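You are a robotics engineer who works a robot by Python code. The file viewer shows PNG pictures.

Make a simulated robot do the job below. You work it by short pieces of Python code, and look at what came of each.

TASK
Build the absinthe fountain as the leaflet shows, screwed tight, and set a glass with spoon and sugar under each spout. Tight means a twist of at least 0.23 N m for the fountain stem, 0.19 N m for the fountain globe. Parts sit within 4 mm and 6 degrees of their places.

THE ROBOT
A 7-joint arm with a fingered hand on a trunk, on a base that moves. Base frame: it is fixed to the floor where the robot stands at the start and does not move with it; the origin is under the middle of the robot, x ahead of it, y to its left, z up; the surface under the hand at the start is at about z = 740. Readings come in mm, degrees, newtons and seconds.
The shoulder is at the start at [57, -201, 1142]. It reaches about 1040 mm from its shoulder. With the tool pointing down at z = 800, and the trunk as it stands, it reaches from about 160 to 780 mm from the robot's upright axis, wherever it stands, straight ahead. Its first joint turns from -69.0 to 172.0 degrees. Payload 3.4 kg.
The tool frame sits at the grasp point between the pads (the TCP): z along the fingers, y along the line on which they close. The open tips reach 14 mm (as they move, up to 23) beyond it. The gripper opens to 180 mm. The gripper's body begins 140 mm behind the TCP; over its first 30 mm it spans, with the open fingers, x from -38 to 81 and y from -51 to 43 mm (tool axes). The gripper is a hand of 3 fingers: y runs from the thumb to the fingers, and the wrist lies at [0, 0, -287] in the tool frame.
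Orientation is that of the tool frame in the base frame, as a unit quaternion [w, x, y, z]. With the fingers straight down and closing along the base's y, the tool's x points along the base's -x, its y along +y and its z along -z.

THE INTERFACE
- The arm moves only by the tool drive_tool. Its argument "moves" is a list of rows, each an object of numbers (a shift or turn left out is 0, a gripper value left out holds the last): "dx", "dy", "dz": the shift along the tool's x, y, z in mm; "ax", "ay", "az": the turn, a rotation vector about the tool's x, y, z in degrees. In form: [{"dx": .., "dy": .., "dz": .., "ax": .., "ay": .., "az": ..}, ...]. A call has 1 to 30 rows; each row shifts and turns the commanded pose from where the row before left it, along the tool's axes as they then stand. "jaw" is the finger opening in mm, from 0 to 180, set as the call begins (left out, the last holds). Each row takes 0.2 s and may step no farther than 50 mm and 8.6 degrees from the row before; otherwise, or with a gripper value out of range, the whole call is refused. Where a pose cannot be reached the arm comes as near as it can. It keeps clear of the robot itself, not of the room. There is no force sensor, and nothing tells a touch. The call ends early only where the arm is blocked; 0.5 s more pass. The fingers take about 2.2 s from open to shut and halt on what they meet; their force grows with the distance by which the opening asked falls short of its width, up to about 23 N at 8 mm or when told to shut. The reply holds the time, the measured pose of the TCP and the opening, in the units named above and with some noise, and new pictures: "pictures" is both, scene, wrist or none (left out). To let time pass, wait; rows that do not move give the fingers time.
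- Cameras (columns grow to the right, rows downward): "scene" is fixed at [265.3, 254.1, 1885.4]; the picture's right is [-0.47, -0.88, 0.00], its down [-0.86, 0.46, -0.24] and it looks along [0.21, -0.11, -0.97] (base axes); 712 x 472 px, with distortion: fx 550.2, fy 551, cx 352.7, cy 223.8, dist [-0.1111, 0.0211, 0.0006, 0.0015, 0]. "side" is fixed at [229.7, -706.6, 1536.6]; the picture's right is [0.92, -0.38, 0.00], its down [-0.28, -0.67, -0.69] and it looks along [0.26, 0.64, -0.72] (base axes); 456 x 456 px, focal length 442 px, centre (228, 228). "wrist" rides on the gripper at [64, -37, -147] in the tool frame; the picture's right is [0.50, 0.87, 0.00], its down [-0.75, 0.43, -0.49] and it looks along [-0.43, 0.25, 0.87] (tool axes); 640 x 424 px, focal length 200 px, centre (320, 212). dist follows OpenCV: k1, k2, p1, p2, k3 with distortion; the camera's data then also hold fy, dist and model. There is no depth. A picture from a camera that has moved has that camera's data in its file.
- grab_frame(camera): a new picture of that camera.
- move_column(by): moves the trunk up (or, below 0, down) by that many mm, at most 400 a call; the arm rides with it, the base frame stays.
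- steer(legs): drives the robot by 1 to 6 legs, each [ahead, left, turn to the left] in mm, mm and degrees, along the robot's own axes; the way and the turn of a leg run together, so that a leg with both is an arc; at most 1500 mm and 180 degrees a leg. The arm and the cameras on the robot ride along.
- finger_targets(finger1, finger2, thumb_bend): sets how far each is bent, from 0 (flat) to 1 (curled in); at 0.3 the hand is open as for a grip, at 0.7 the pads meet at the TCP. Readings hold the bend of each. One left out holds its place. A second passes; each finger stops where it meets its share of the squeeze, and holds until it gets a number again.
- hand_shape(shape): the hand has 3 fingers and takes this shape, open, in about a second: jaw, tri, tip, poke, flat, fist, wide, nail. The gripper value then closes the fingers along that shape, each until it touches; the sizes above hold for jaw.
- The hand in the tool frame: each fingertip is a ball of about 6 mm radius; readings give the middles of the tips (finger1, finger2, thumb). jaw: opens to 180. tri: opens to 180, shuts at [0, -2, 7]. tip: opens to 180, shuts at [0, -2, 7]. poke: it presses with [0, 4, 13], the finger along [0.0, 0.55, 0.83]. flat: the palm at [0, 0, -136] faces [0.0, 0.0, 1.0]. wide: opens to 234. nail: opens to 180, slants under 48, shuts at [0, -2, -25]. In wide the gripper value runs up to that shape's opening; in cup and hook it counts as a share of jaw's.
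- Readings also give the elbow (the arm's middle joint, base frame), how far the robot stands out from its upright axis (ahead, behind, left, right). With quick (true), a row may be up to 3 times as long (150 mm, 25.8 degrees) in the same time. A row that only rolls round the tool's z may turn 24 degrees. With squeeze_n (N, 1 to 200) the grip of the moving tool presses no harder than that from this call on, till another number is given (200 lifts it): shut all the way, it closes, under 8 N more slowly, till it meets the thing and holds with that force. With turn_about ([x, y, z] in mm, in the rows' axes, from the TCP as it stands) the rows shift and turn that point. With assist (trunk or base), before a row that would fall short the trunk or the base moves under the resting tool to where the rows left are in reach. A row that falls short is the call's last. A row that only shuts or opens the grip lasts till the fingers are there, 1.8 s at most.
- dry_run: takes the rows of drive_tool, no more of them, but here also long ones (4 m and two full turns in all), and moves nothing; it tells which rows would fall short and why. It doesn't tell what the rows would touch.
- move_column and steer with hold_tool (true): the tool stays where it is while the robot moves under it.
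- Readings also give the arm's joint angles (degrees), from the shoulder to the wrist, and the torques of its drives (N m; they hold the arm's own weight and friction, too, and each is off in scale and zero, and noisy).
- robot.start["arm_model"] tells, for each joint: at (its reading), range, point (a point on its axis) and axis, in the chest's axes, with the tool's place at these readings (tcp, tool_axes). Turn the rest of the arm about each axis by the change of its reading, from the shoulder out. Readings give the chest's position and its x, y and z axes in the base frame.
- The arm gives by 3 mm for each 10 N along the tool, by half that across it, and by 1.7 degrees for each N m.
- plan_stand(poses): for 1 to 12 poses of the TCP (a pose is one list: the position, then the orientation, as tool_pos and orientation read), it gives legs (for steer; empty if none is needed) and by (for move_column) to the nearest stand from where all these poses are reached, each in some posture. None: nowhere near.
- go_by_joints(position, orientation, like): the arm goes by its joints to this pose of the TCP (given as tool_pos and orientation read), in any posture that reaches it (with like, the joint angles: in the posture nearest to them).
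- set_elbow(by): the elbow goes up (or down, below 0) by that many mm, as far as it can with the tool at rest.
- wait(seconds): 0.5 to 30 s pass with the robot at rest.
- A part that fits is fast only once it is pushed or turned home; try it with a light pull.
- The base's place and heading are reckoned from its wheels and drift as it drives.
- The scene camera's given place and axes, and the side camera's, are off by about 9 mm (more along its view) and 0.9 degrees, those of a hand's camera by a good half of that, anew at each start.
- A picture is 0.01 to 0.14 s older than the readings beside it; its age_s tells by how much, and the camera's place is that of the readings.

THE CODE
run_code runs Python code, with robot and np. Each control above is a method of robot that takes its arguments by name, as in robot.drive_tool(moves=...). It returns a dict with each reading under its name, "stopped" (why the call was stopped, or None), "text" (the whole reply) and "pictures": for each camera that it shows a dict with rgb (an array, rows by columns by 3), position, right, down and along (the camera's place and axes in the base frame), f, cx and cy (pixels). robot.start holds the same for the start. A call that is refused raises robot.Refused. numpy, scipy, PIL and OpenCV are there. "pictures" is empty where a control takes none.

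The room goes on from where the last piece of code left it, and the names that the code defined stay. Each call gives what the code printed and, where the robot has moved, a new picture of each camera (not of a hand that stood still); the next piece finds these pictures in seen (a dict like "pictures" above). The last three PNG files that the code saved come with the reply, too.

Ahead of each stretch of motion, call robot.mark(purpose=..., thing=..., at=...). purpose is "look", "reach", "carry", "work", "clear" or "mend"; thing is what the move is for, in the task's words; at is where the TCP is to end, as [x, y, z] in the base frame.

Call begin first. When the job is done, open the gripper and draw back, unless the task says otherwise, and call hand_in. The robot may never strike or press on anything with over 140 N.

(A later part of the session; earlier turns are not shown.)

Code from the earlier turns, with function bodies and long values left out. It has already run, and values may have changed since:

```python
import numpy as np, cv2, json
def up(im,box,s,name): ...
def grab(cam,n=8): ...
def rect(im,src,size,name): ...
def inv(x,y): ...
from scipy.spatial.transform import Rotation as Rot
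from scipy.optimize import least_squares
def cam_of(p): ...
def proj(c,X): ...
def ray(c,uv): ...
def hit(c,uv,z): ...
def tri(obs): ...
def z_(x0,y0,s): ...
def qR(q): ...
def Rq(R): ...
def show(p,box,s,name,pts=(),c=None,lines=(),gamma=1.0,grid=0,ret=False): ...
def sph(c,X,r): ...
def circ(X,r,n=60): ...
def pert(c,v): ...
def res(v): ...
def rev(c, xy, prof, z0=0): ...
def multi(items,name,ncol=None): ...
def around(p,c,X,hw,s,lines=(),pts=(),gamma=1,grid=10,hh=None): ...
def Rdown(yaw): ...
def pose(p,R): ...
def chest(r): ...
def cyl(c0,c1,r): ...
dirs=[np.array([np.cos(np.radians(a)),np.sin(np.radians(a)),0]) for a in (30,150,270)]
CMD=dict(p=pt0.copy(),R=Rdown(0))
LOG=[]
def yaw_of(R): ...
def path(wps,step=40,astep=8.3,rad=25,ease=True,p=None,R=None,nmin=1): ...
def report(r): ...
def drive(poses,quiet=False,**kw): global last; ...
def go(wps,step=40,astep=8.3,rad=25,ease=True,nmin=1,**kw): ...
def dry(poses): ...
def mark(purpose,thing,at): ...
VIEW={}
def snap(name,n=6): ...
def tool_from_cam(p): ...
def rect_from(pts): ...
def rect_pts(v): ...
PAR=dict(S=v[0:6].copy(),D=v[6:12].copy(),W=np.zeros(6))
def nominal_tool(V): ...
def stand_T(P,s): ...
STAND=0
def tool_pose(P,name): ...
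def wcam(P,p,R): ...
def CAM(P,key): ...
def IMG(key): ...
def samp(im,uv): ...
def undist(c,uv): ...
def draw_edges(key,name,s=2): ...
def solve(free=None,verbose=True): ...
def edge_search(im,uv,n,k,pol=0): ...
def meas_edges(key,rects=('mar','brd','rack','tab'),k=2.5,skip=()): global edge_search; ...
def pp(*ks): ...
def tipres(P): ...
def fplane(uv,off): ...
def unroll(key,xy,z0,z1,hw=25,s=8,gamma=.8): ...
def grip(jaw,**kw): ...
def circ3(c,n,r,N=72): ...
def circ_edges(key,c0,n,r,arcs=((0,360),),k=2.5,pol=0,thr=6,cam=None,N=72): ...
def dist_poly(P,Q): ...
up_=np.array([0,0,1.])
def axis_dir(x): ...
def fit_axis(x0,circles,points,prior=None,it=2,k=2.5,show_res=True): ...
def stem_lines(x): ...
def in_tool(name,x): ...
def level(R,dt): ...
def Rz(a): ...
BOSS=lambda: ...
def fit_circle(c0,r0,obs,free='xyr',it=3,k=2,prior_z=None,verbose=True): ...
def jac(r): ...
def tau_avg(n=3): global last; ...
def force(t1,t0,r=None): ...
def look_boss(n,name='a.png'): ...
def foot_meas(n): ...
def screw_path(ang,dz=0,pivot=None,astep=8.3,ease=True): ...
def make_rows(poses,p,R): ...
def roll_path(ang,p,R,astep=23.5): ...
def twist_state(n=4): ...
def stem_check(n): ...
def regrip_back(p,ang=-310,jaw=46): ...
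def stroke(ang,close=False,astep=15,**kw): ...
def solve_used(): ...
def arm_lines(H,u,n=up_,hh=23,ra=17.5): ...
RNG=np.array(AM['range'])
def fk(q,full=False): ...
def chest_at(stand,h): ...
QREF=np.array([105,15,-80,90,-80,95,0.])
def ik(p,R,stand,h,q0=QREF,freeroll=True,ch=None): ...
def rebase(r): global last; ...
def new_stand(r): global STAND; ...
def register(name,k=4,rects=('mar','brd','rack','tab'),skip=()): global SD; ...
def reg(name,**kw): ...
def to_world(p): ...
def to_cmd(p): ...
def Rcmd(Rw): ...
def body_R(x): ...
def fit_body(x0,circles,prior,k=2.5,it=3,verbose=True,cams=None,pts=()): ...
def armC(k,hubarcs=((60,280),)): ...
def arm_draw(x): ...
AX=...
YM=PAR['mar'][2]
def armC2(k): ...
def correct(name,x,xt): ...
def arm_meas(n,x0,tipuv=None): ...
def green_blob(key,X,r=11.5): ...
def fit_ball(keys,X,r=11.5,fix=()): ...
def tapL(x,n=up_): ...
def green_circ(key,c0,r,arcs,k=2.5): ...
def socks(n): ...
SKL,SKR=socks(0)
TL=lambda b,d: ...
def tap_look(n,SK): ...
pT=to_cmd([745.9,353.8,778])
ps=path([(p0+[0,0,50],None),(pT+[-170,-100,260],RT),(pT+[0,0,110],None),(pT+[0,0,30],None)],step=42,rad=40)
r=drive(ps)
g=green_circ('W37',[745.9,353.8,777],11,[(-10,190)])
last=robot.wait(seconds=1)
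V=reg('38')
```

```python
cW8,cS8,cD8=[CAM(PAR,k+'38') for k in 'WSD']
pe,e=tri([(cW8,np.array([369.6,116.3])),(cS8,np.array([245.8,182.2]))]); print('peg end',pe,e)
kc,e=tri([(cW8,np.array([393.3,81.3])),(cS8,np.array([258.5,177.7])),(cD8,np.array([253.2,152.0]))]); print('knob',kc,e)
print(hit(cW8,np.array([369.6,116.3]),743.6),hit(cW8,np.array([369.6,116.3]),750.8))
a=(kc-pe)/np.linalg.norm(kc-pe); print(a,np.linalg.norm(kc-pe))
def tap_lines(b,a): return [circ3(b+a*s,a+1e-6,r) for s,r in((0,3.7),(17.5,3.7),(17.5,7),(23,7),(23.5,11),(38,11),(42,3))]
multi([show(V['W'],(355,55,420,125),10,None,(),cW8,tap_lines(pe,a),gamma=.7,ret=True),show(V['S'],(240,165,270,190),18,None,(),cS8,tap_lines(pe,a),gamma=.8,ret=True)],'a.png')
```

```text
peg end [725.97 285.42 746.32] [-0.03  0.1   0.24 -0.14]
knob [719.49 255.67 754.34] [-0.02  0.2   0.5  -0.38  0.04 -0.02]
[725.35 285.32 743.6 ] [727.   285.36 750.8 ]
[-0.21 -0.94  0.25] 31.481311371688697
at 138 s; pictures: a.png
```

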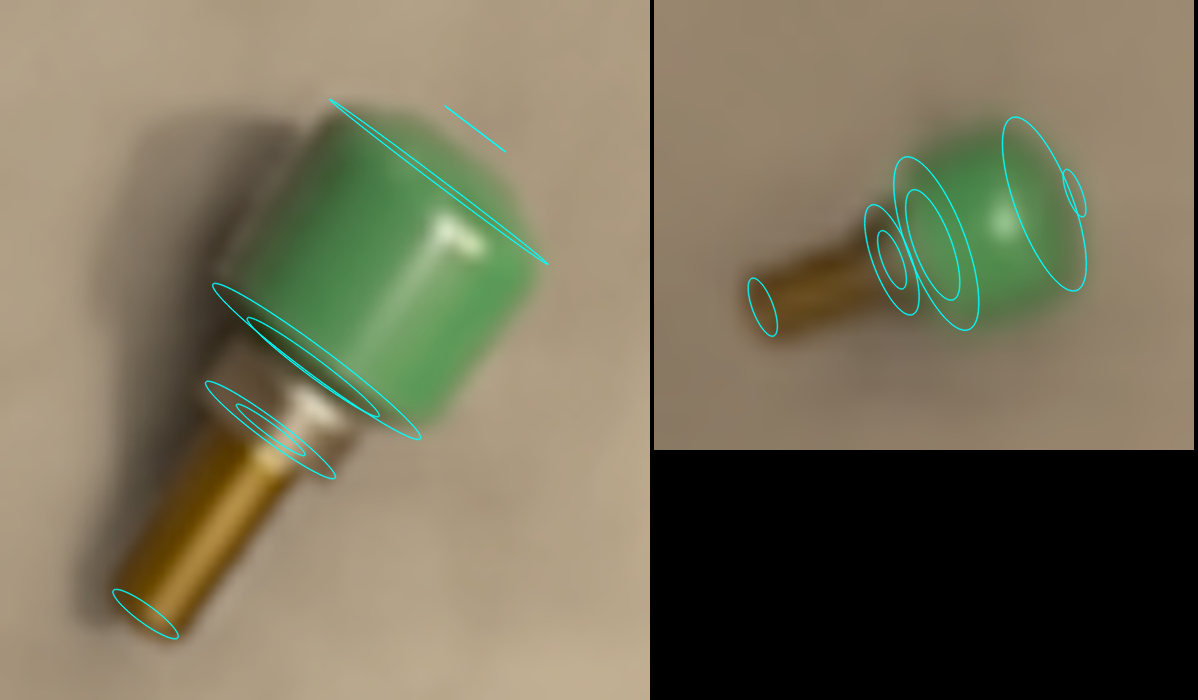

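```python
FAZ=dict(f1=30,f2=150,th=270)
def R_from(z,updir,az):
    """tool rotation with tool z along z and the tool-frame azimuth az pointing (as near as possible) along updir"""
    z=np.array(z,float); z/=np.linalg.norm(z); e=np.array(updir,float); e=e-z*(e@z); e/=np.linalg.norm(e)
    return np.array([e,np.cross(z,e),z]).T@Rz(-az)
def zdir(psi,el): return np.array([np.cos(np.radians(el))*np.cos(np.radians(psi)),np.cos(np.radians(el))*np.sin(np.radians(psi)),-np.sin(np.radians(el))])
def ik_track(poses,q0,ch,w=1.):
    q=np.array(q0,float); out=[]; cp,cR=ch
    for p,R in poses:
        p_=cR.T@(p-cp); R_=cR.T@R; qp=q.copy()
        def res(q):
            P,Rr=fk(q); return np.r_[P-p_,(Rr-R_).ravel()*300,(q-qp)*.02,(q-QREF)[:6]*.002*w]
        s=least_squares(res,np.clip(q,RNG[:,0]+2,RNG[:,1]-2),bounds=(RNG[:,0]+1,RNG[:,1]-1),max_nfev=25); q=s.x
        pts=fk(q,True)[2]@cR.T+cp; out.append((q.copy(),np.linalg.norm(s.fun[:12]),pts))
    return out
ch=chest(last); qn=np.array(last['joint angles'])
for psi in(45,77,110,140):
    for f in('f1','th','f2'):
        R=R_from(zdir(psi,12),up_,FAZ[f]); sols=[]
        for q0 in([100,60,-85,120,-75,100,0],[60,80,-100,90,-150,70,0],[100,90,-90,100,0,70,0],[100,60,-90,90,-10,-60,0]):
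            q,e,pts=ik(to_cmd(SKR+[0,0,13]),R,None,0,q0=np.array(q0,float),freeroll=False,ch=ch)
            if e<1 and not any(np.abs(q-s).max()<8 for s in sols): sols.append(q); print(psi,f,np.round(q),'elbow',np.round(pts[3]))
```

```text
45 f1 [  56.  127.  -91.  133. -157.  -42.  -74.] elbow [ -38. -241. 1340.]
45 f1 [  82.  133. -127.  137.   -2.   38.  107.] elbow [-117. -214. 1244.]
45 f1 [-52.  27.  50. 128. -52.  61. 160.] elbow [-136. -112. 1013.]
45 th [ 102.  140. -132.  132.  -27.   43. -107.] elbow [-147. -180. 1152.]
45 th [ 111.  144. -132.  130.  -37.   48.  -96.] elbow [-151. -160. 1105.]
45 th [  48.  126.  -88.  132. -151.  -44.   39.] elbow [ -15. -244. 1358.]
45 f2 [  99.  138. -131.  133.  -22.   42.    8.] elbow [-144. -187. 1169.]
45 f2 [  88.  134. -129.  136.   -9.   39.   -6.] elbow [-128. -206. 1220.]
77 f1 [  69.  111. -107.  115.   -7.   67.  112.] elbow [  24. -284. 1252.]
77 f1 [  89.  112. -120.  113.  -15.   69.  121.] elbow [   4. -280. 1209.]
77 th [  90.  112. -121.  113.  -15.   69. -119.] elbow [   4. -280. 1208.]
77 th [   8.  117.  -47.  113. -161.  -70.   45.] elbow [ 134. -267. 1371.]
77 f2 [  93.  113. -123.  113.  -16.   69.    3.] elbow [   0. -278. 1199.]
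110 f1 [  78.   89. -105.   94.  -20.   96.  118.] elbow [ 161. -297. 1199.]
110 th [  78.   89. -105.   94.  -20.   96. -122.] elbow [ 161. -297. 1199.]
110 f2 [  78.   89. -105.   94.  -20.   96.   -2.] elbow [ 161. -297. 1199.]
140 f1 [ 108.   65. -142.   83.  -22.  112.  102.] elbow [ 303. -254. 1239.]
140 th [ 108.   65. -142.   83.  -22.  112. -138.] elbow [ 303. -254. 1238.]
140 f2 [ 108.   65. -142.   83.  -22.  112.  -18.] elbow [ 303. -254. 1238.]
at 138 s; pictures: none, as the robot has not moved
```

```python
def tips_world(n):
    p,R=tool_pose(PAR,n); return np.array(VIEW[n]['r']['fingertips'])@R.T+p
out=[]
for n in('38','22'):
    c=CAM(PAR,'D'+n); T=tips_world(n); out.append(around(VIEW[n]['D'],c,T.mean(0)+[0,0,15],22,16,[sph(c,t,6) for t in T]+[sph(c,t,14) for t in T],gamma=.7))
multi(out,'a.png')
```

```text
at 138 s; pictures: a.png
```

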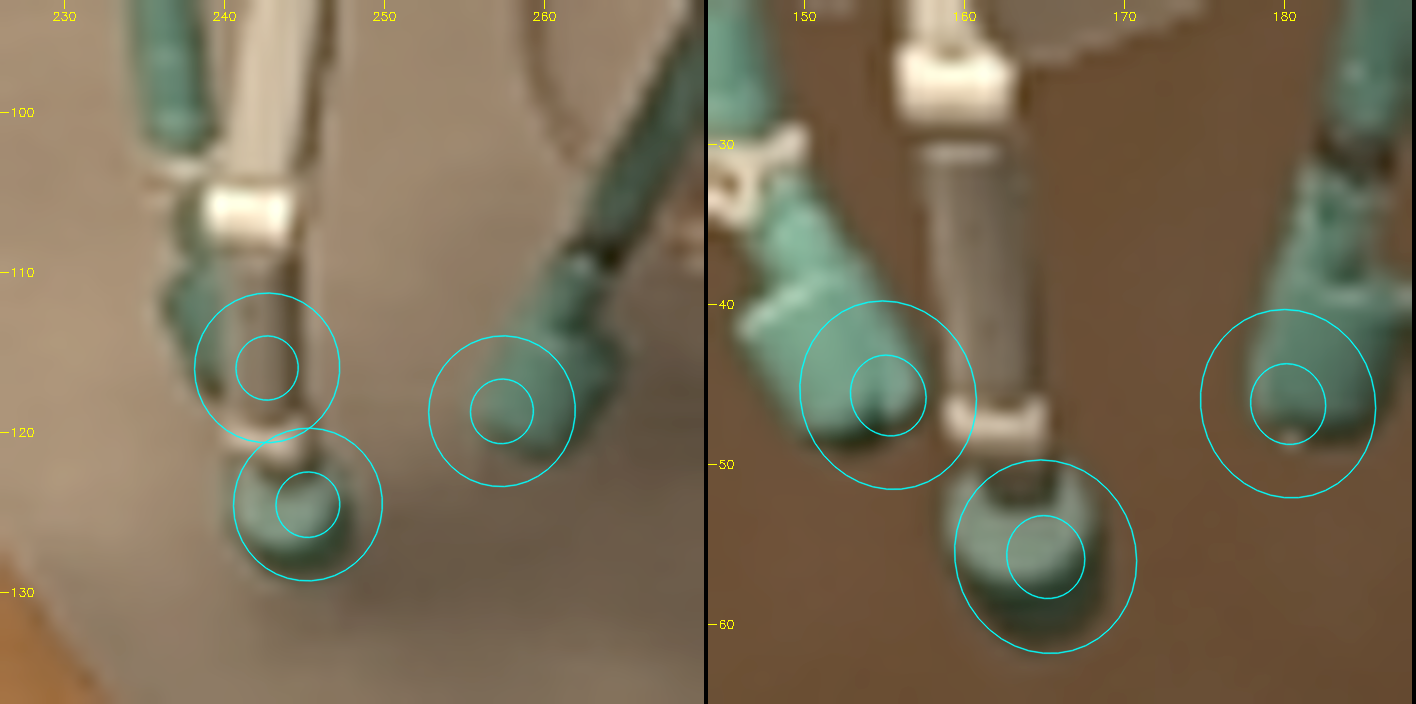

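```python
ah=np.array([a[0],a[1],0]); ah/=np.linalg.norm(ah); aT=ah*np.cos(np.radians(17))+up_*np.sin(np.radians(17))
pe0=np.array([725.5,285.4,744.0]); cG=pe0+aT*29.5; print(cG)
zG=-up_*np.cos(np.radians(7))+ah*np.sin(np.radians(7)); RG=R_from(zG,ah,30); pG=cG+[0,0,.3]-RG@[0,0,7]
print(pG,yaw_of(RG))
mark('mend','tap',pG)
r=go([(to_cmd(pG-zG*36),Rcmd(RG))],step=18,astep=5,jaw=41)
V=reg('39'); c=CAM(PAR,'W39')
show(V['W'],(270,140,390,240),10,'a.png',[cG],c,tap_lines(pe0,aT),gamma=.7,grid=10)
```

```text
[719.5  257.83 752.62]
[719.68 258.67 759.87] 107.90384470584102
t 140.4 pos [718.3, 258.7, 798.0] err [ 1.01 -1.39  2.4 ] rot [-0.06  0.14 -0.07] gap 41.4 stop None
   q [87.3, 13.3, -101.0, 57.9, -92.3, 82.6, 28.1] tau [22.16, -0.21, 6.03, -1.19, 0.88, 0.18, -0.02]
39 edges ['mar0', 'mar2', 'mar3', 'brd0', 'brd1', 'brd2', 'brd3', 'tab0', 'tab3'] stand [ 3.31  3.17 -0.04] dv [-0.48 -0.91 -0.47 -0.05 -0.02 -0.05]
 tool [721.51 259.78 797.09] cmd(world) [720.57 262.87 795.6 ] tilt [-1.62 -6.89] yaw 107.8
at 140 s; pictures: scene, wrist, side, a.png
```

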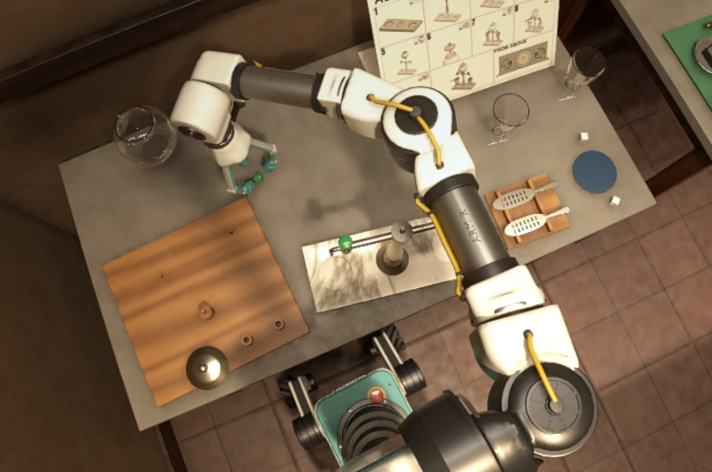

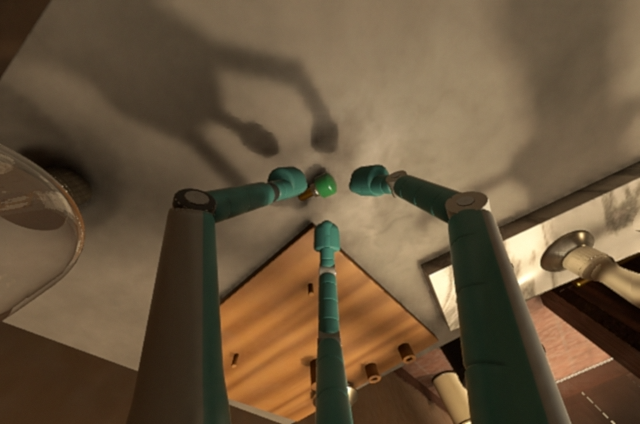

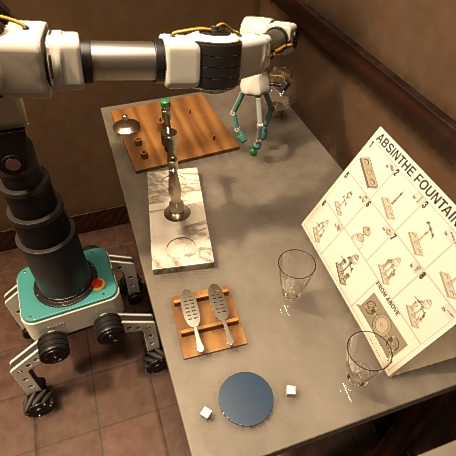

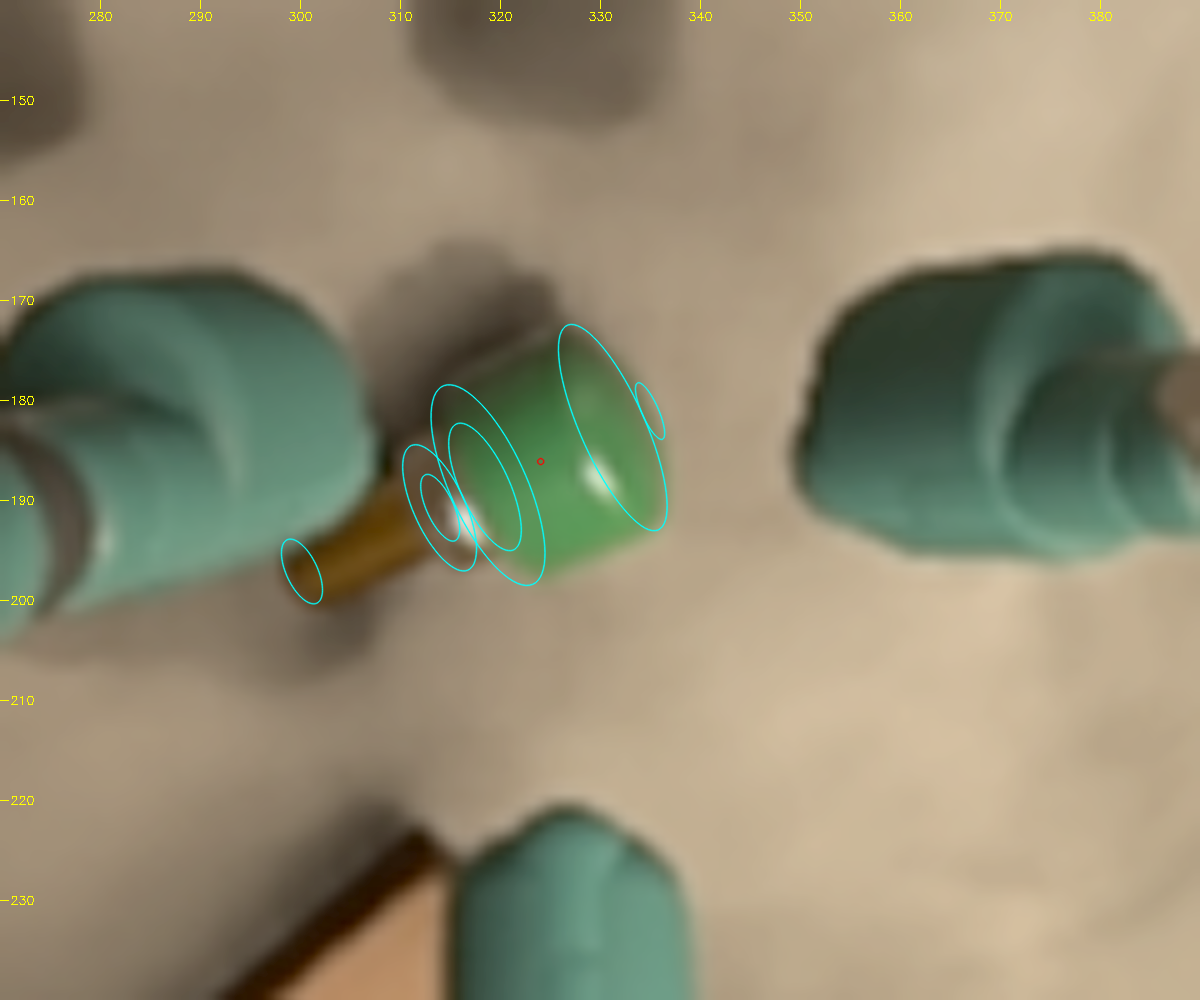

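```python
def cmd_for(name,pw):
    return VIEW[name]['cmd']['p']+stand_T(PAR,STAND)[0].T@(np.array(pw)-tool_pose(PAR,name)[0])
pG=pG+[0,0,.5]
r=go([(cmd_for('39',pG)+[0,-.5,0],None)],step=8)
V=reg('40'); c=CAM(PAR,'W40'); print(pG)
show(V['W'],(270,150,390,250),10,'a.png',[cG],c,tap_lines(pe0,aT),gamma=.7,grid=10)
```

```text
t 142.0 pos [715.4, 256.1, 760.0] err [-0.06 -2.37  1.11] rot [-0.09  0.29 -0.24] gap 41.4 stop None
   q [84.3, 12.5, -101.9, 55.8, -93.6, 79.9, 27.6] tau [22.18, 0.27, 6.42, -0.72, 0.6, 0.05, 0.03]
40 edges ['mar0', 'mar2', 'mar3', 'brd0', 'brd1', 'brd2', 'tab0', 'tab3'] stand [ 3.34  3.18 -0.04] dv [ 0.44 -0.07 -0.58 -0.03 -0.13 -0.02]
 tool [719.33 258.55 759.89] cmd(world) [718.78 261.24 758.89] tilt [-1.71 -7.  ] yaw 107.7
[719.68 258.67 760.37]
at 142 s; pictures: scene, wrist, side, a.png
```

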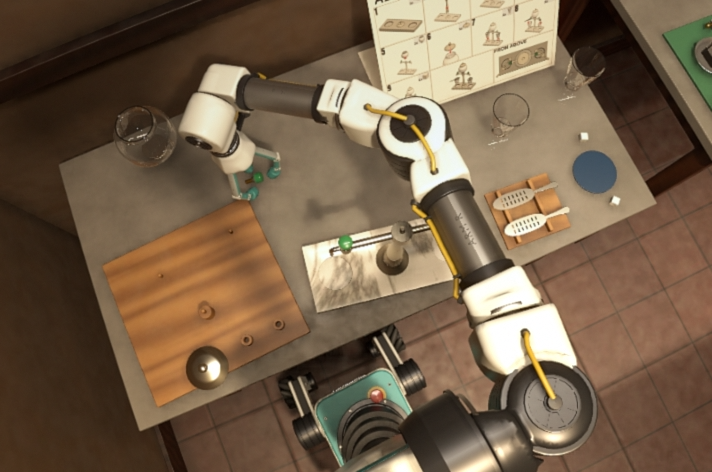

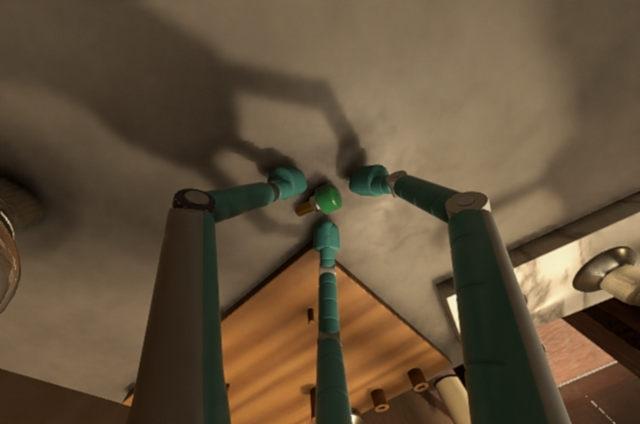

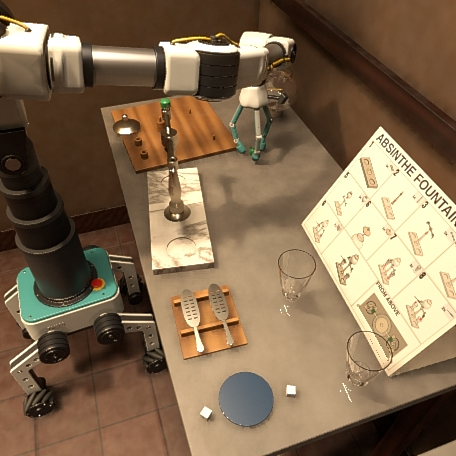

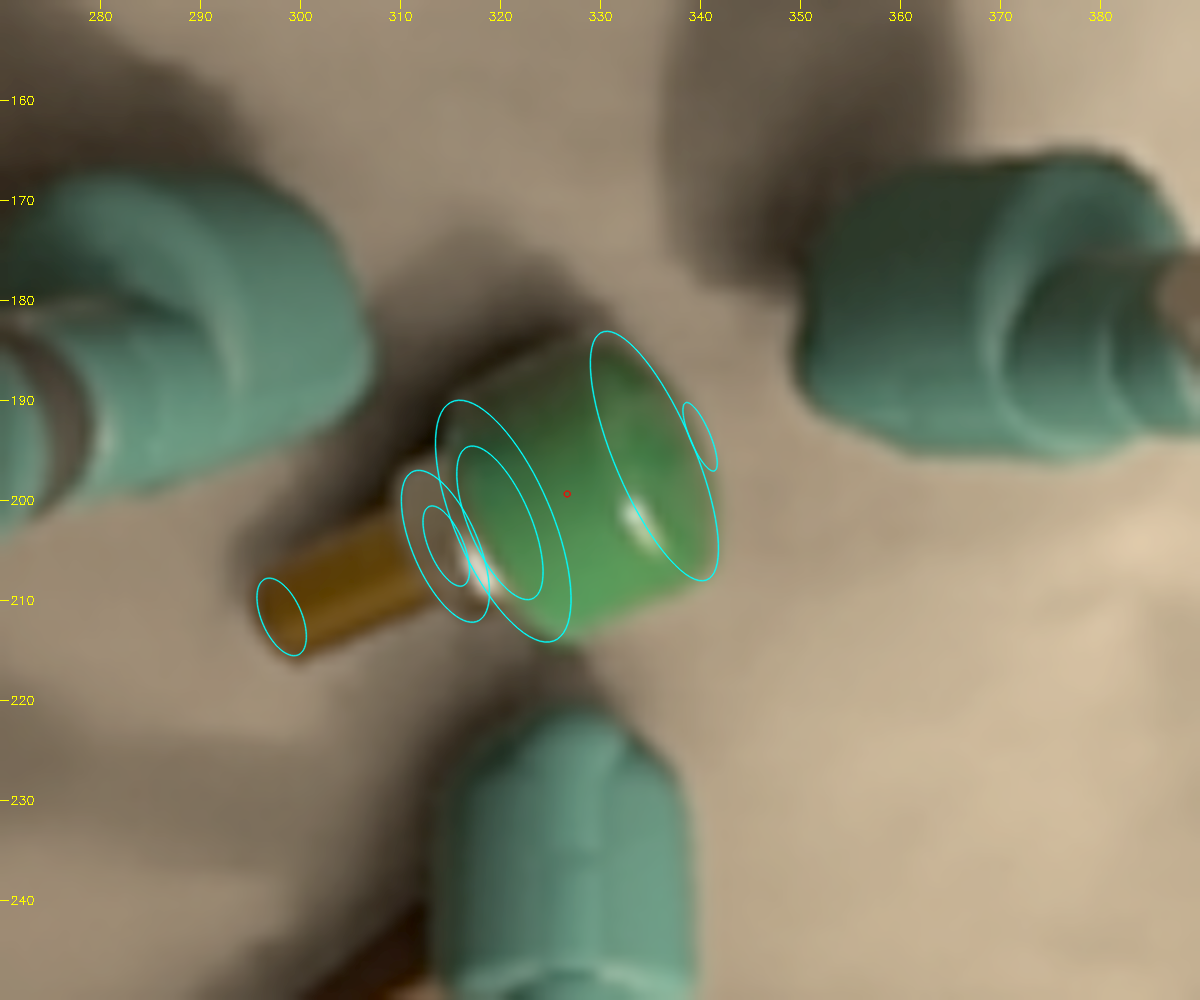

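```python
r=grip(0,squeeze_n=7)
V=reg('41'); c=CAM(PAR,'W41')
show(V['W'],(270,150,390,250),10,'a.png',[cG],c,tap_lines(pe0,aT),gamma=.7,grid=10)
```

```text
t 143.4 pos [715.6, 256.3, 760.2] err [ 0.14 -2.17  1.31] rot [-0.06  0.13 -0.23] gap 19.8 stop None
   q [84.3, 12.5, -101.9, 55.8, -93.6, 79.9, 27.6] tau [22.21, 0.06, 6.42, -1.53, 0.78, 0.21, -0.03]
   [[15.5, 8.8, 7.0], [-12.8, 6.1, 7.2], [-0.2, -13.9, 6.7]] [0.65, 0.66, 0.66]
41 edges ['mar0', 'mar2', 'brd0', 'brd1', 'brd2', 'tab0', 'tab3'] stand [ 3.36  3.2  -0.04] dv [ 0.31  0.04 -0.7  -0.02 -0.14 -0.06]
 tool [719.36 258.79 759.92] cmd(world) [718.8  261.23 758.89] tilt [-1.68 -6.95] yaw 107.6
at 143 s; pictures: scene, wrist, side, a.png
```

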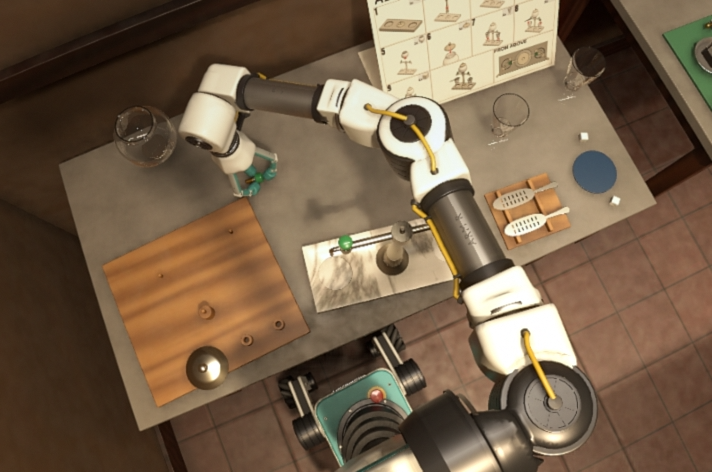

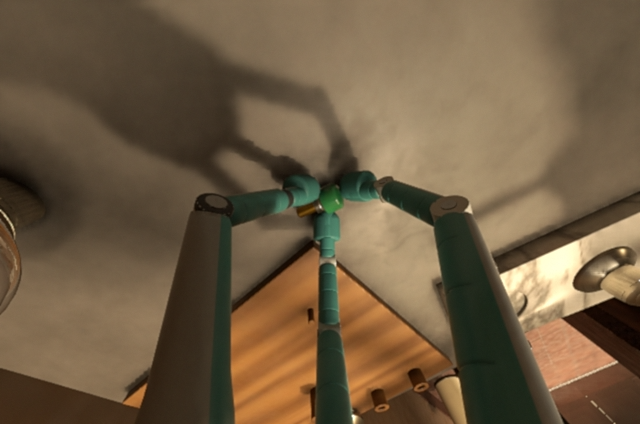

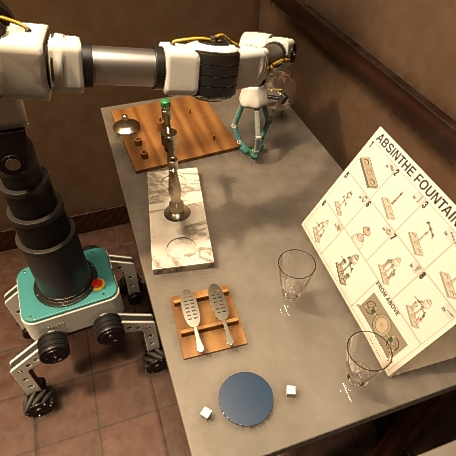

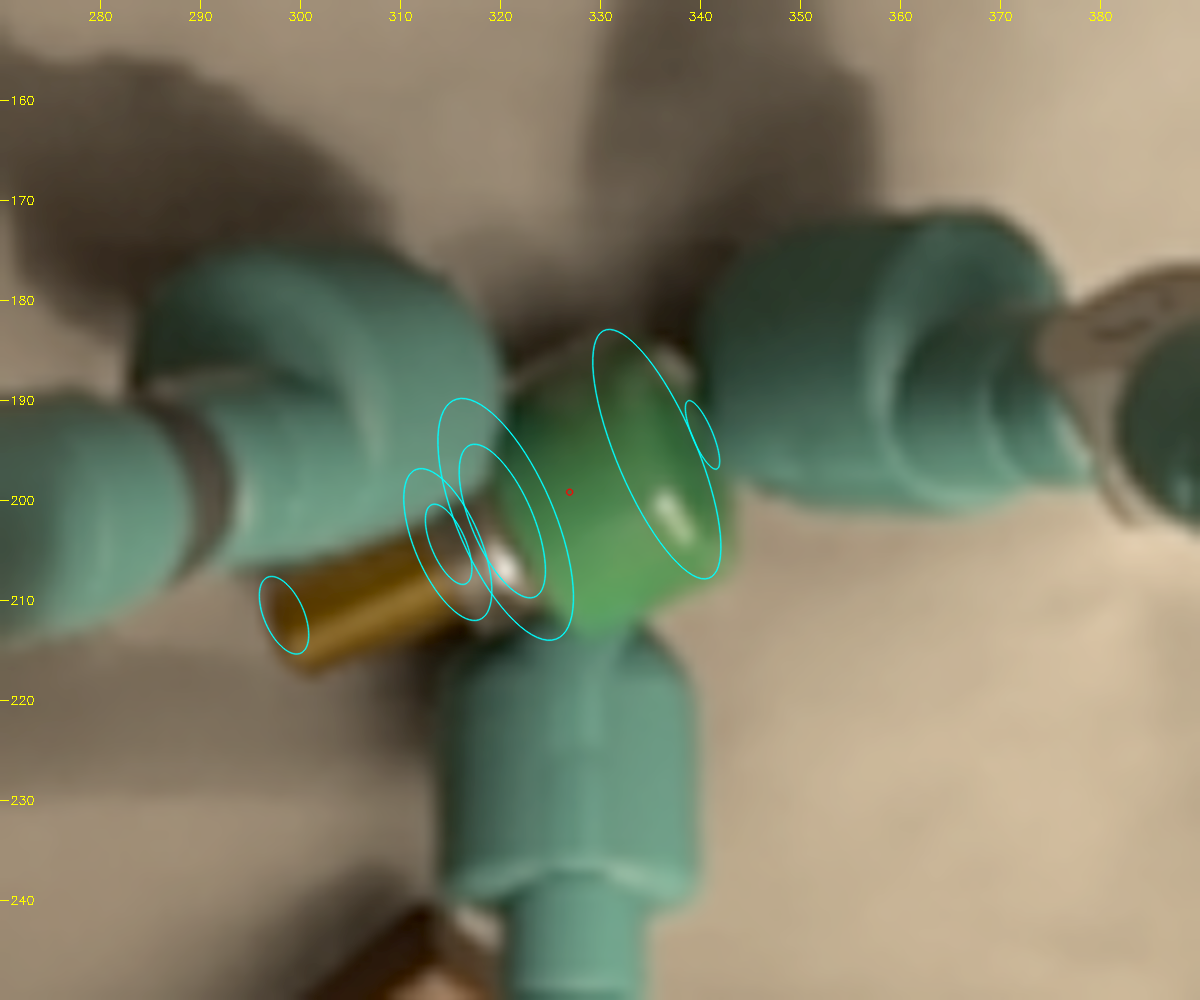

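```python
def revpts(xy,prof,n=16):
    t=np.linspace(0,2*np.pi,n,endpoint=False); P=[]
    for (r0,z0),(r1,z1) in zip(prof[:-1],prof[1:]):
        for f in np.linspace(0,1,max(2,int(np.hypot(r1-r0,z1-z0)/10)+1)):
            r,z=r0+f*(r1-r0),z0+f*(z1-z0); P.append(np.c_[xy[0]+r*np.cos(t),xy[1]+r*np.sin(t),z+0*t])
    return np.vstack(P)
UM=np.array([-np.sin(np.radians(YM)),np.cos(np.radians(YM)),0]); VM=np.array([UM[1],-UM[0],0]); A3=np.r_[AX,0]
def quad(a,b,c,n=25): s,t=np.meshgrid(np.linspace(0,1,n),np.linspace(0,1,n)); return np.array(a)+s.reshape(-1,1)*(np.array(b)-a)+t.reshape(-1,1)*(np.array(c)-a)
lL,lR=PAR['leafL'],PAR['leafR']; lT,e=tri([(CAM(PAR,'D0'),np.array([380.2,126.2])),(CAM(PAR,'W0'),np.array([640-(330+275/4),424-(60+60/4)]))]); print(lL,lR,lT)
GL1=np.array([567.,-254]); GL2=np.array([588.,-462]); GLB=np.array([885.,432]); LID=PAR['lidknob'][:2].copy()
GLASSP=[(32,740),(5,748),(5,770),(24,790),(38,876)]
GLOBEP=[(20,0),(20,22),(45,36),(62,70),(66,95),(58,125),(38,143),(38,155),(0,155)]
OB=dict(stem=revpts(AX,[(34,762),(18,776),(15,830),(10,940),(17,975),(17.5,1001),(4,1001),(4,1017)]),
 arm=np.vstack([revpts(SKL[:2],[(10,977),(10,1002),(11,1008),(11,1026),(0,1026)]),revpts(SKR[:2],[(10,977),(10,1002)])]+[A3+np.outer(np.linspace(-123,123,40),UM)+[0,0,z] for z in(983,993)]+[A3+s*120*UM+np.outer(np.linspace(955,990,5),up_) for s in(1,-1)]),
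 leaf=quad(lL,lR,lT),g1=revpts(GL1,GLASSP),g2=revpts(GL2,GLASSP),globe=revpts(GLB,[(r,z+740) for r,z in GLOBEP],24),
 lid=revpts(LID,[(43,765),(10,785),(10,810),(0,810)]),marble=quad(*rect_pts(PAR['mar'])[[0,1,3]]))
def hand_caps(p,R,rad=16):
    C=[]; j3=(min(92,rad+27),-30 if rad>40 else -26); j2=(76 if rad>80 else 72 if rad>35 else 66,-80)
    for d in dirs:
        P=[p+R@(d*a+[0,0,z]) for a,z in((rad,7),(rad+10,-6),j3,j2,(35,-145))]
        C+=[(P[0],P[0],6.5,'tip'),(P[1],P[1],11,'pad'),(P[1],P[2],8,'fing'),(P[2],P[3],9,'fing'),(P[3],P[4],10,'fing')]
    C+=[(p+R@[0,0,-180],p+R@[0,0,-290],52,'hand'),(p+R@[66,-40,-160],p+R@[66,-40,-160],22,'cam')]; return C
def arm_caps(pts): return [(pts[1],pts[3],60,'upper'),(pts[3],pts[3],80,'elbow'),(pts[3],pts[4],60,'fore'),(pts[4],pts[5],50,'fore'),(pts[5],pts[5],72,'wrist')]
def clearance(caps,obs=None,table=True):
    out={}
    for k,P in (obs or OB).items():
        best=(1e9,None)
        for a,b,r,nm in caps:
            d=b-a; t=np.clip((P-a)@d/max(d@d,1e-9),0,1); m=np.linalg.norm(P-a-np.outer(t,d),axis=1).min()-r
            if m<best[0]: best=(m,nm)
        out[k]=best
    if table: out['table']=min((min(a[2],b[2])-r-740.3,nm) for a,b,r,nm in caps)
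    return out
def check_path(poses,q0=None,ch=None,rad=16,obs=None,thr=60,extra=None):
    tr=ik_track(poses,last['joint angles'] if q0 is None else q0,ch or chest(last)); Rs,ts=stand_T(PAR,STAND); worst={}
    for i,((p,R),(q,e,pts)) in enumerate(zip(poses,tr)):
        caps=hand_caps(Rs@p+ts,Rs@R,rad)+arm_caps(pts@Rs.T+ts)+(extra(Rs@p+ts,Rs@R) if extra else [])
        for k,(m,nm) in clearance(caps,obs).items():
            if k not in worst or m<worst[k][0]: worst[k]=(round(m),nm,i)
    print('n',len(poses),'max ik err %.1f'%max(t[1] for t in tr),'end q',np.round(tr[-1][0]),'elbow',np.round(tr[-1][2][3]),'min elbow z %.0f'%min(t[2][3][2] for t in tr)); print({k:v for k,v in worst.items() if v[0]<thr}); return tr
def fkw(q,ch=None):
    cp,cR=ch or chest(last); P,R=fk(q); return cR@P+cp,cR@R
p41,R41=tool_pose(PAR,'41')
# in-hand estimate from the last picture
peW=hit(CAM(PAR,'W41'),np.array([299.5,213.3]),745.5); kW=hit(CAM(PAR,'W41'),np.array([330.8,198.5]),752.8); print(peW,kW,np.linalg.norm(kW-peW))
bT=R41.T@(peW-p41); dT=R41.T@(kW-peW)/np.linalg.norm(kW-peW); print(bT,dT)
RWp=level(R_from(zdir(88,8),up_,30),dT); pHov=to_cmd(SKR+[0,0,14]-RWp@bT); RH=Rcmd(RWp); print(pHov,RWp[:,2])
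pPre=pHov+[10,-45,50]
qe,e,_=ik(pPre,RH,None,0,q0=np.array([80,100,-110,108,-15,75,120.]),freeroll=False,ch=chest(last)); print(qe,e)
p1=CMD['p']+[-20,-10,150]; q1=ik_track([(p1,CMD['R'])],last['joint angles'],chest(last))[0][0]
mid=[]
for f in np.linspace(0,1,7)[1:-1]:
    P,R=fkw(q1+f*(qe-q1)); mid.append((P,R)); print(np.round(P),np.round(R[:,2],2))
```

```text
[707.37 -57.31 747.52] [ 661.05 -474.34  746.02] [ 855.54  -73.76 1007.37]
[724.1 285.5 745.5] [717.75 255.08 752.8 ] 31.920508582452694
[-25.42 -13.35  10.93] [ 0.87  0.49 -0.11]
[ 401.34  -16.39 1045.39] [ 0.03  0.99 -0.11]
[  91.6   104.84 -112.12   99.32  -10.29   90.31  127.27] 0.026294570527360842
[646. 167. 907.] [-0.23  0.04 -0.97]
[590. 105. 920.] [-0.37  0.26 -0.89]
[535.  57. 948.] [-0.42  0.51 -0.75]
[487.  19. 989.] [-0.36  0.74 -0.57]
[ 447.  -18. 1040.] [-0.2   0.92 -0.35]
at 143 s; pictures: none, as the robot has not moved
```

```python
def timed(poses_dense_wps,**kw): return path(poses_dense_wps,**kw)
def smooth_path(wps,step=35,astep=8.0,rad=40,acc=9,p=None,R=None,vend=5,vstart=7):
    """like path(), with speed ramps: the step grows and shrinks by acc mm a row"""
    fine=path(wps,step=step/12.,astep=astep/12.,rad=rad,ease=False,p=p,R=R); p=CMD['p'] if p is None else p; R=CMD['R'] if R is None else R
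    T=len(fine)/12.; a=acc/step; 
    for n in range(1,400):
        i=np.arange(n); w=np.minimum(1,np.minimum(vstart/step+a*i,vend/step+a*(n-1-i)))
        if w.sum()>=T: break
    u=np.cumsum(w)/w.sum()*len(fine); allp=[(p,R)]+fine; out=[]
    for x in u:
        i=min(int(x),len(fine)-1); f=x-i; (pa,Ra),(pb,Rb)=allp[i],allp[i+1]
        out.append((pa+f*(pb-pa),Rot.from_rotvec(f*Rot.from_matrix(Rb@Ra.T).as_rotvec()).as_matrix()@Ra))
    out[-1]=fine[-1]; return out
def move(wps,step=35,astep=8.,rad=40,acc=9,vend=5,vstart=7,**kw): return drive(smooth_path(wps,step,astep,rad,acc,vend=vend,vstart=vstart),**kw)
Rs_=[m[1] for m in mid]; p0=CMD['p']
wps=[(p0+[0,0,50],None),(p0+[-30,-40,200],Rs_[0]),(np.array([650,110,1050.]),Rs_[1]),(np.array([590,0,1100.]),Rs_[2]),(np.array([520,-60,1110.]),Rs_[3]),(np.array([455,-70,1105.]),Rs_[4]),(pHov+[3,-15,40],RH),(pHov,None)]
ps=smooth_path(wps,step=36,astep=7.5,rad=35,acc=7); tr=check_path(ps); print(np.round([t[0] for t in tr[::4]]))
def dry_long(poses):
    k=int(np.ceil(len(poses)/30)); sub=poses[k-1::k]; 
    if sub[-1] is not poses[-1]: sub=sub+[poses[-1]]
    return dry(sub[-30:] if len(sub)<=30 else sub[1:])
d=dry_long(ps)
```

```text
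n 31 max ik err 0.0 end q [  81.  104. -113.  106.   -9.   82.  118.] elbow [  60. -294. 1218.] min elbow z 1153
{'arm': (24, 'pad', 30), 'table': (11, 'tip', 0)}
[[  84.   13. -102.   56.  -93.   80.   27.]
 [  91.   17.  -98.   60.  -87.   89.   34.]
 [  96.   28.  -92.   61.  -73.  101.   51.]
 [  98.   43.  -89.   62.  -61.  111.   68.]
 [  99.   60.  -92.   65.  -47.  114.   86.]
 [  94.   78.  -94.   75.  -33.  109.  106.]
 [  87.   95. -100.   92.  -18.   96.  120.]
 [  82.  105. -111.  106.   -9.   83.  120.]]
every row is in reach
fingertips at the last pose, as now bent (base frame): [[402.0, -8.0, 1063.0], [414.0, -11.0, 1038.0], [389.0, -10.0, 1039.0]]
at 143 s; pictures: scene, wrist, side
```

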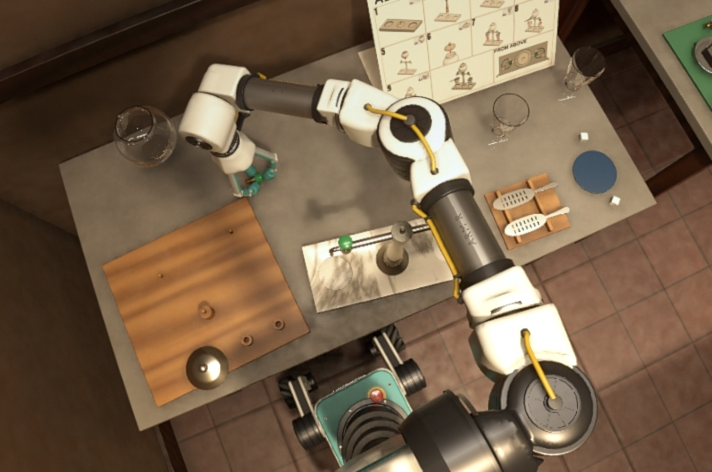

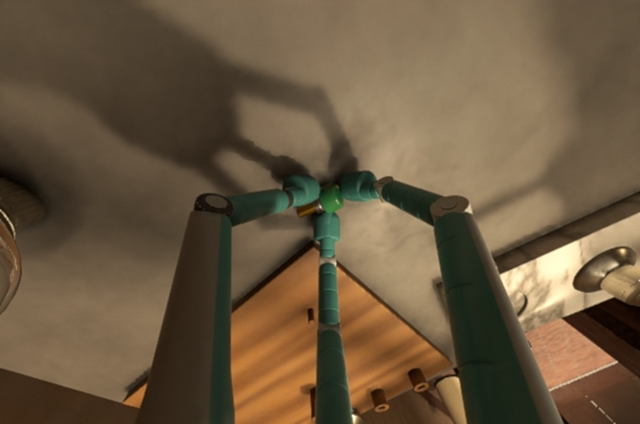

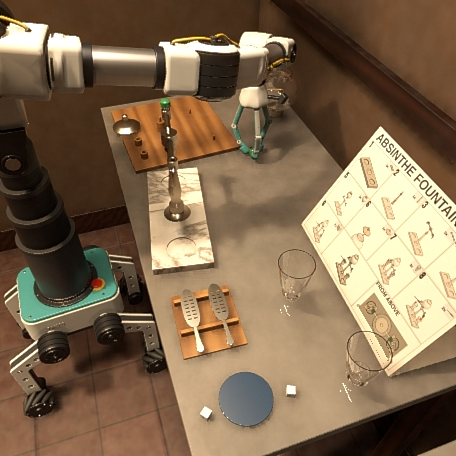

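```python
wps[-2]=(pHov+[3,-20,48],RH); wps[-1]=(pHov+[0,0,21],None)
ps=smooth_path(wps,step=36,astep=7.6,rad=35,acc=7); print(len(ps))
mark('mend','tap',pHov)
r=drive(ps); print(r['fingertips'],r['elbow'])
V=reg('42'); c=CAM(PAR,'W42'); p,R=tool_pose(PAR,'42'); b=p+R@bT; d=R@dT; print(b,d*57.3)
show(V['W'],(220,150,390,280),8,'a.png',[],c,tap_lines(b,d)+[circ(SKR,10.3)],gamma=.7,grid=10)
multi([around(V[k],CAM(PAR,k+'42'),SKR+[0,0,30],28,12,tap_lines(b,d)+[circ(SKR,10.3)]) for k in 'SD'],'b.png')
```

```text
31
t 150.0 pos [401.9, -17.8, 1071.0] err [0.12 1.49 0.7 ] rot [ 0.   -0.   -0.13] gap 19.5 stop None
   q [74.4, 106.1, -102.2, 109.6, -7.9, 81.2, 120.9] tau [2.56, 6.53, 6.85, -0.12, 0.64, 0.28, 0.07]
t 150.7 pos [400.2, -16.7, 1067.8] err [-1.14 -0.31  1.41] rot [-0.08 -0.01 -0.27] gap 19.5 stop None
   q [74.2, 106.0, -102.5, 109.8, -8.0, 80.8, 120.4] tau [2.27, 6.94, 7.41, -0.14, 0.74, 0.41, 0.19]
[[14.1, 9.1, 6.9], [-12.5, 7.4, 6.6], [-0.2, -13.9, 6.7]] [48.8, -295.7, 1232.2]
42 edges ['mar0', 'mar1', 'mar2', 'brd0', 'brd1', 'brd2', 'brd3', 'tab0', 'tab3'] stand [ 3.32  3.28 -0.05] dv [-0.54  0.91  0.57  0.08 -0.14 -0.01]
 tool [ 403.44  -12.88 1067.34] cmd(world) [ 404.43  -13.35 1066.39] tilt [ 2.14 56.94] yaw -12.7
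[ 404.62   -5.08 1037.65] [-0.19 -0.   57.3 ]
at 151 s; pictures: scene, wrist, side, a.png, b.png
```

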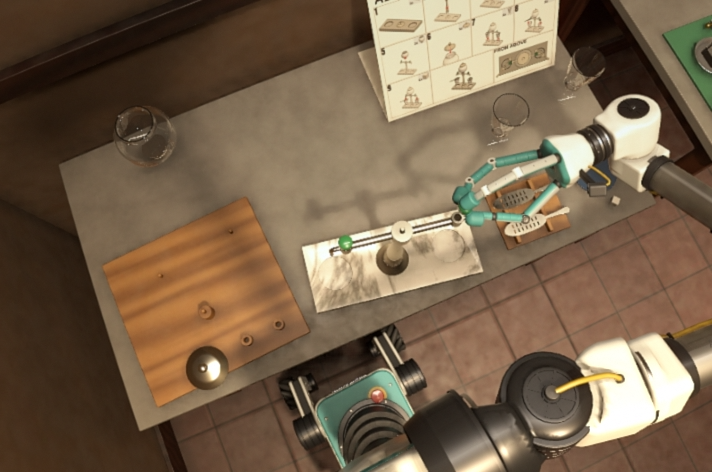

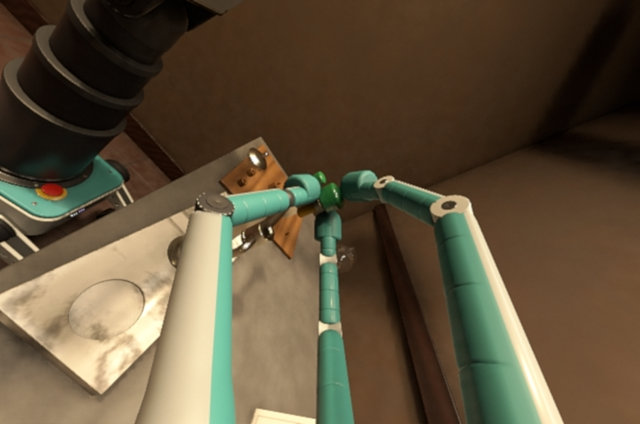

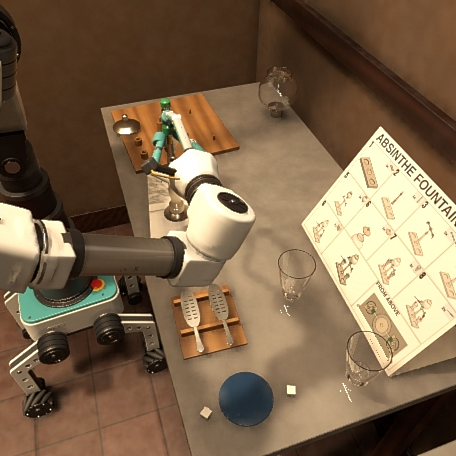

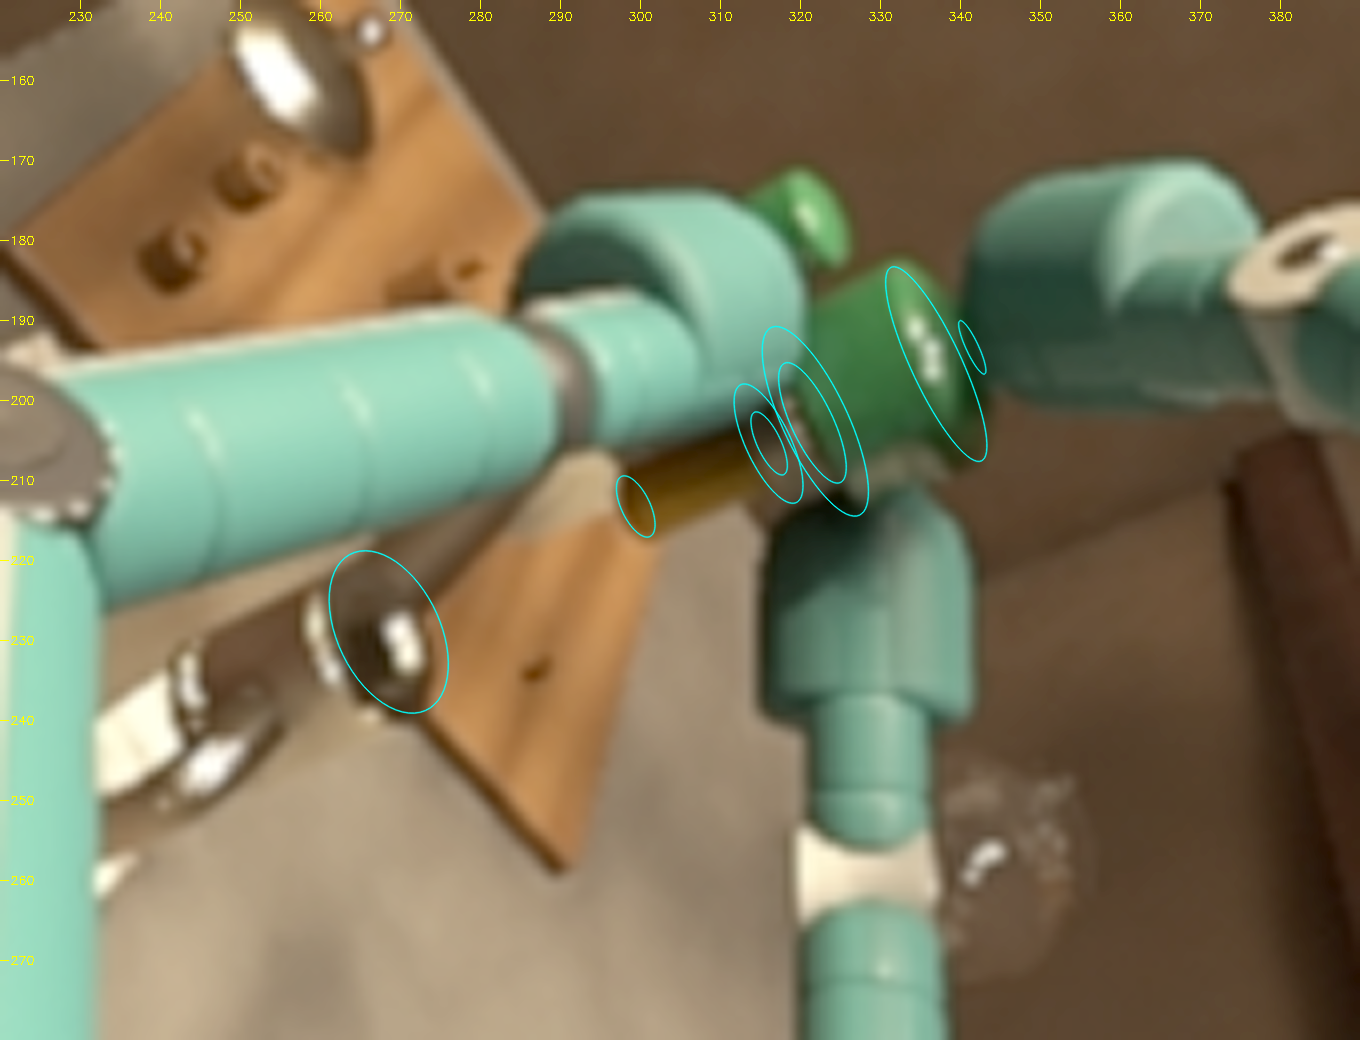

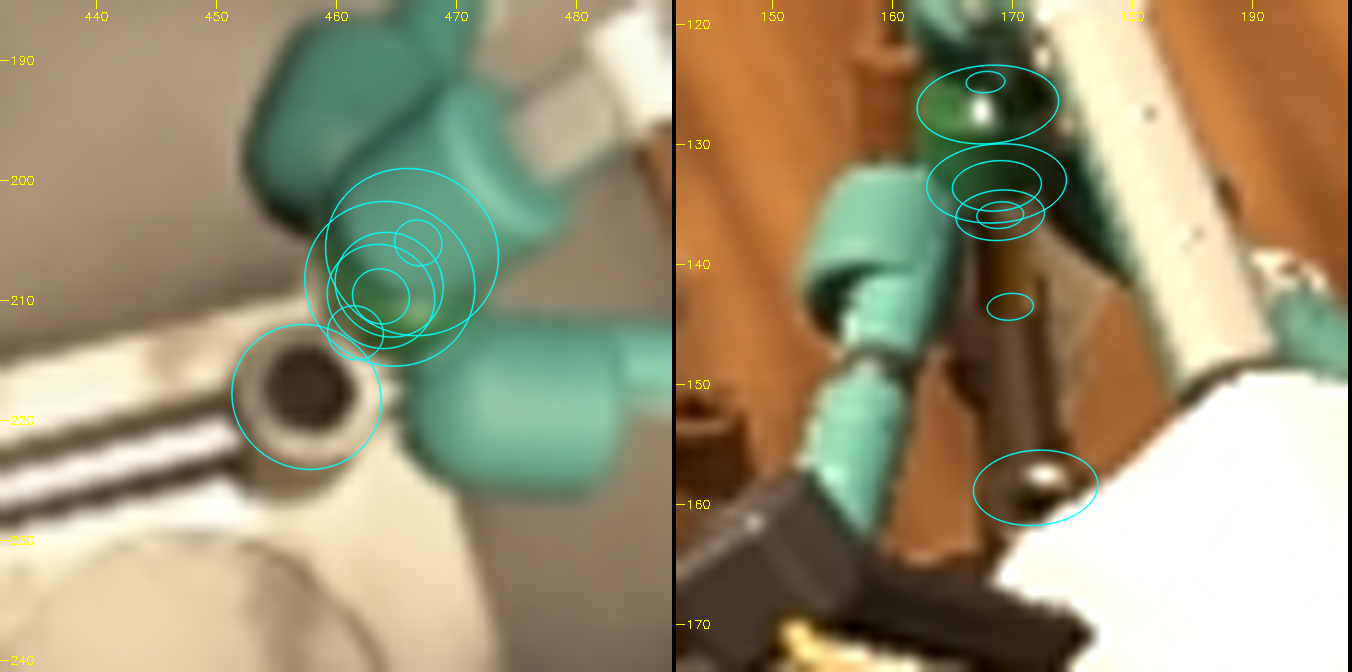

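```python
sk=fit_circle(SKR+[.7,-1,0],6.2,[('S42',[(0,360)],1)],'xy'); fit_circle(sk[:3],10.3,[('S42',[(90,270)],0),('W42',[(-60,90)],0)],'xyz')
print(tri([(CAM(PAR,'S42'),proj(CAM(PAR,'S42'),sk[:3])[0]),(CAM(PAR,'W42'),np.array([268.0,229.7]))]))
SKR2=sk[:3].copy()
r=move([(cmd_for('42',SKR2+[0,0,4]-R@bT),None)],step=8,acc=2,vend=2,vstart=3); tau0=np.array(r['joint torques'])
V=reg('43'); c=CAM(PAR,'W43'); p,R=tool_pose(PAR,'43'); b=p+R@bT; d=R@dT; print(b,d*57.3)
show(V['W'],(260,170,360,245),13,'a.png',[],c,tap_lines(b,d)[:2]+[circ(SKR2,10.3),circ(SKR2,6.2)],gamma=.6,grid=10)
multi([around(V[k],CAM(PAR,k+'43'),SKR+[0,0,20],22,15,tap_lines(b,d)[:1]+tap_lines(b,d)[-2:]+[circ(SKR2,10.3)],gamma=.7) for k in 'SD'],'b.png')
```

```text
[ 406.16   -6.48 1001.7     6.2 ] sd [0.08 0.08] [(71, -0.05, 0.11)]
[406.2   -5.63 999.12  10.3 ] sd [0.09 0.15 0.18] [(32, -0.21, 0.56), (21, -0.27, 0.45)]
(array([ 405.7 ,   -6.49, 1000.96]), array([0.06, 0.36, 0.14, 0.16]))
t 152.5 pos [404.5, -17.2, 1036.5] err [1.61 0.59 2.06] rot [ 0.   -0.   -0.13] gap 20.0 stop None
   q [72.1, 103.6, -105.1, 107.7, -7.6, 80.1, 115.7] tau [2.64, 8.46, 6.3, -0.13, 0.69, 0.43, -0.04]
43 edges ['mar0', 'mar1', 'mar2', 'mar3', 'brd0', 'brd1', 'brd2', 'brd3', 'tab0', 'tab3'] stand [ 3.29  3.39 -0.05] dv [-0.58  1.17  0.35  0.05 -0.08 -0.07]
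 tool [ 406.59  -13.51 1035.98] cmd(world) [ 405.9   -14.69 1034.44] tilt [ 2.08 56.94] yaw -12.7
[ 407.72   -5.7  1006.29] [-0.12 -0.02 57.3 ]
at 153 s; pictures: scene, wrist, side, a.png, b.png
```

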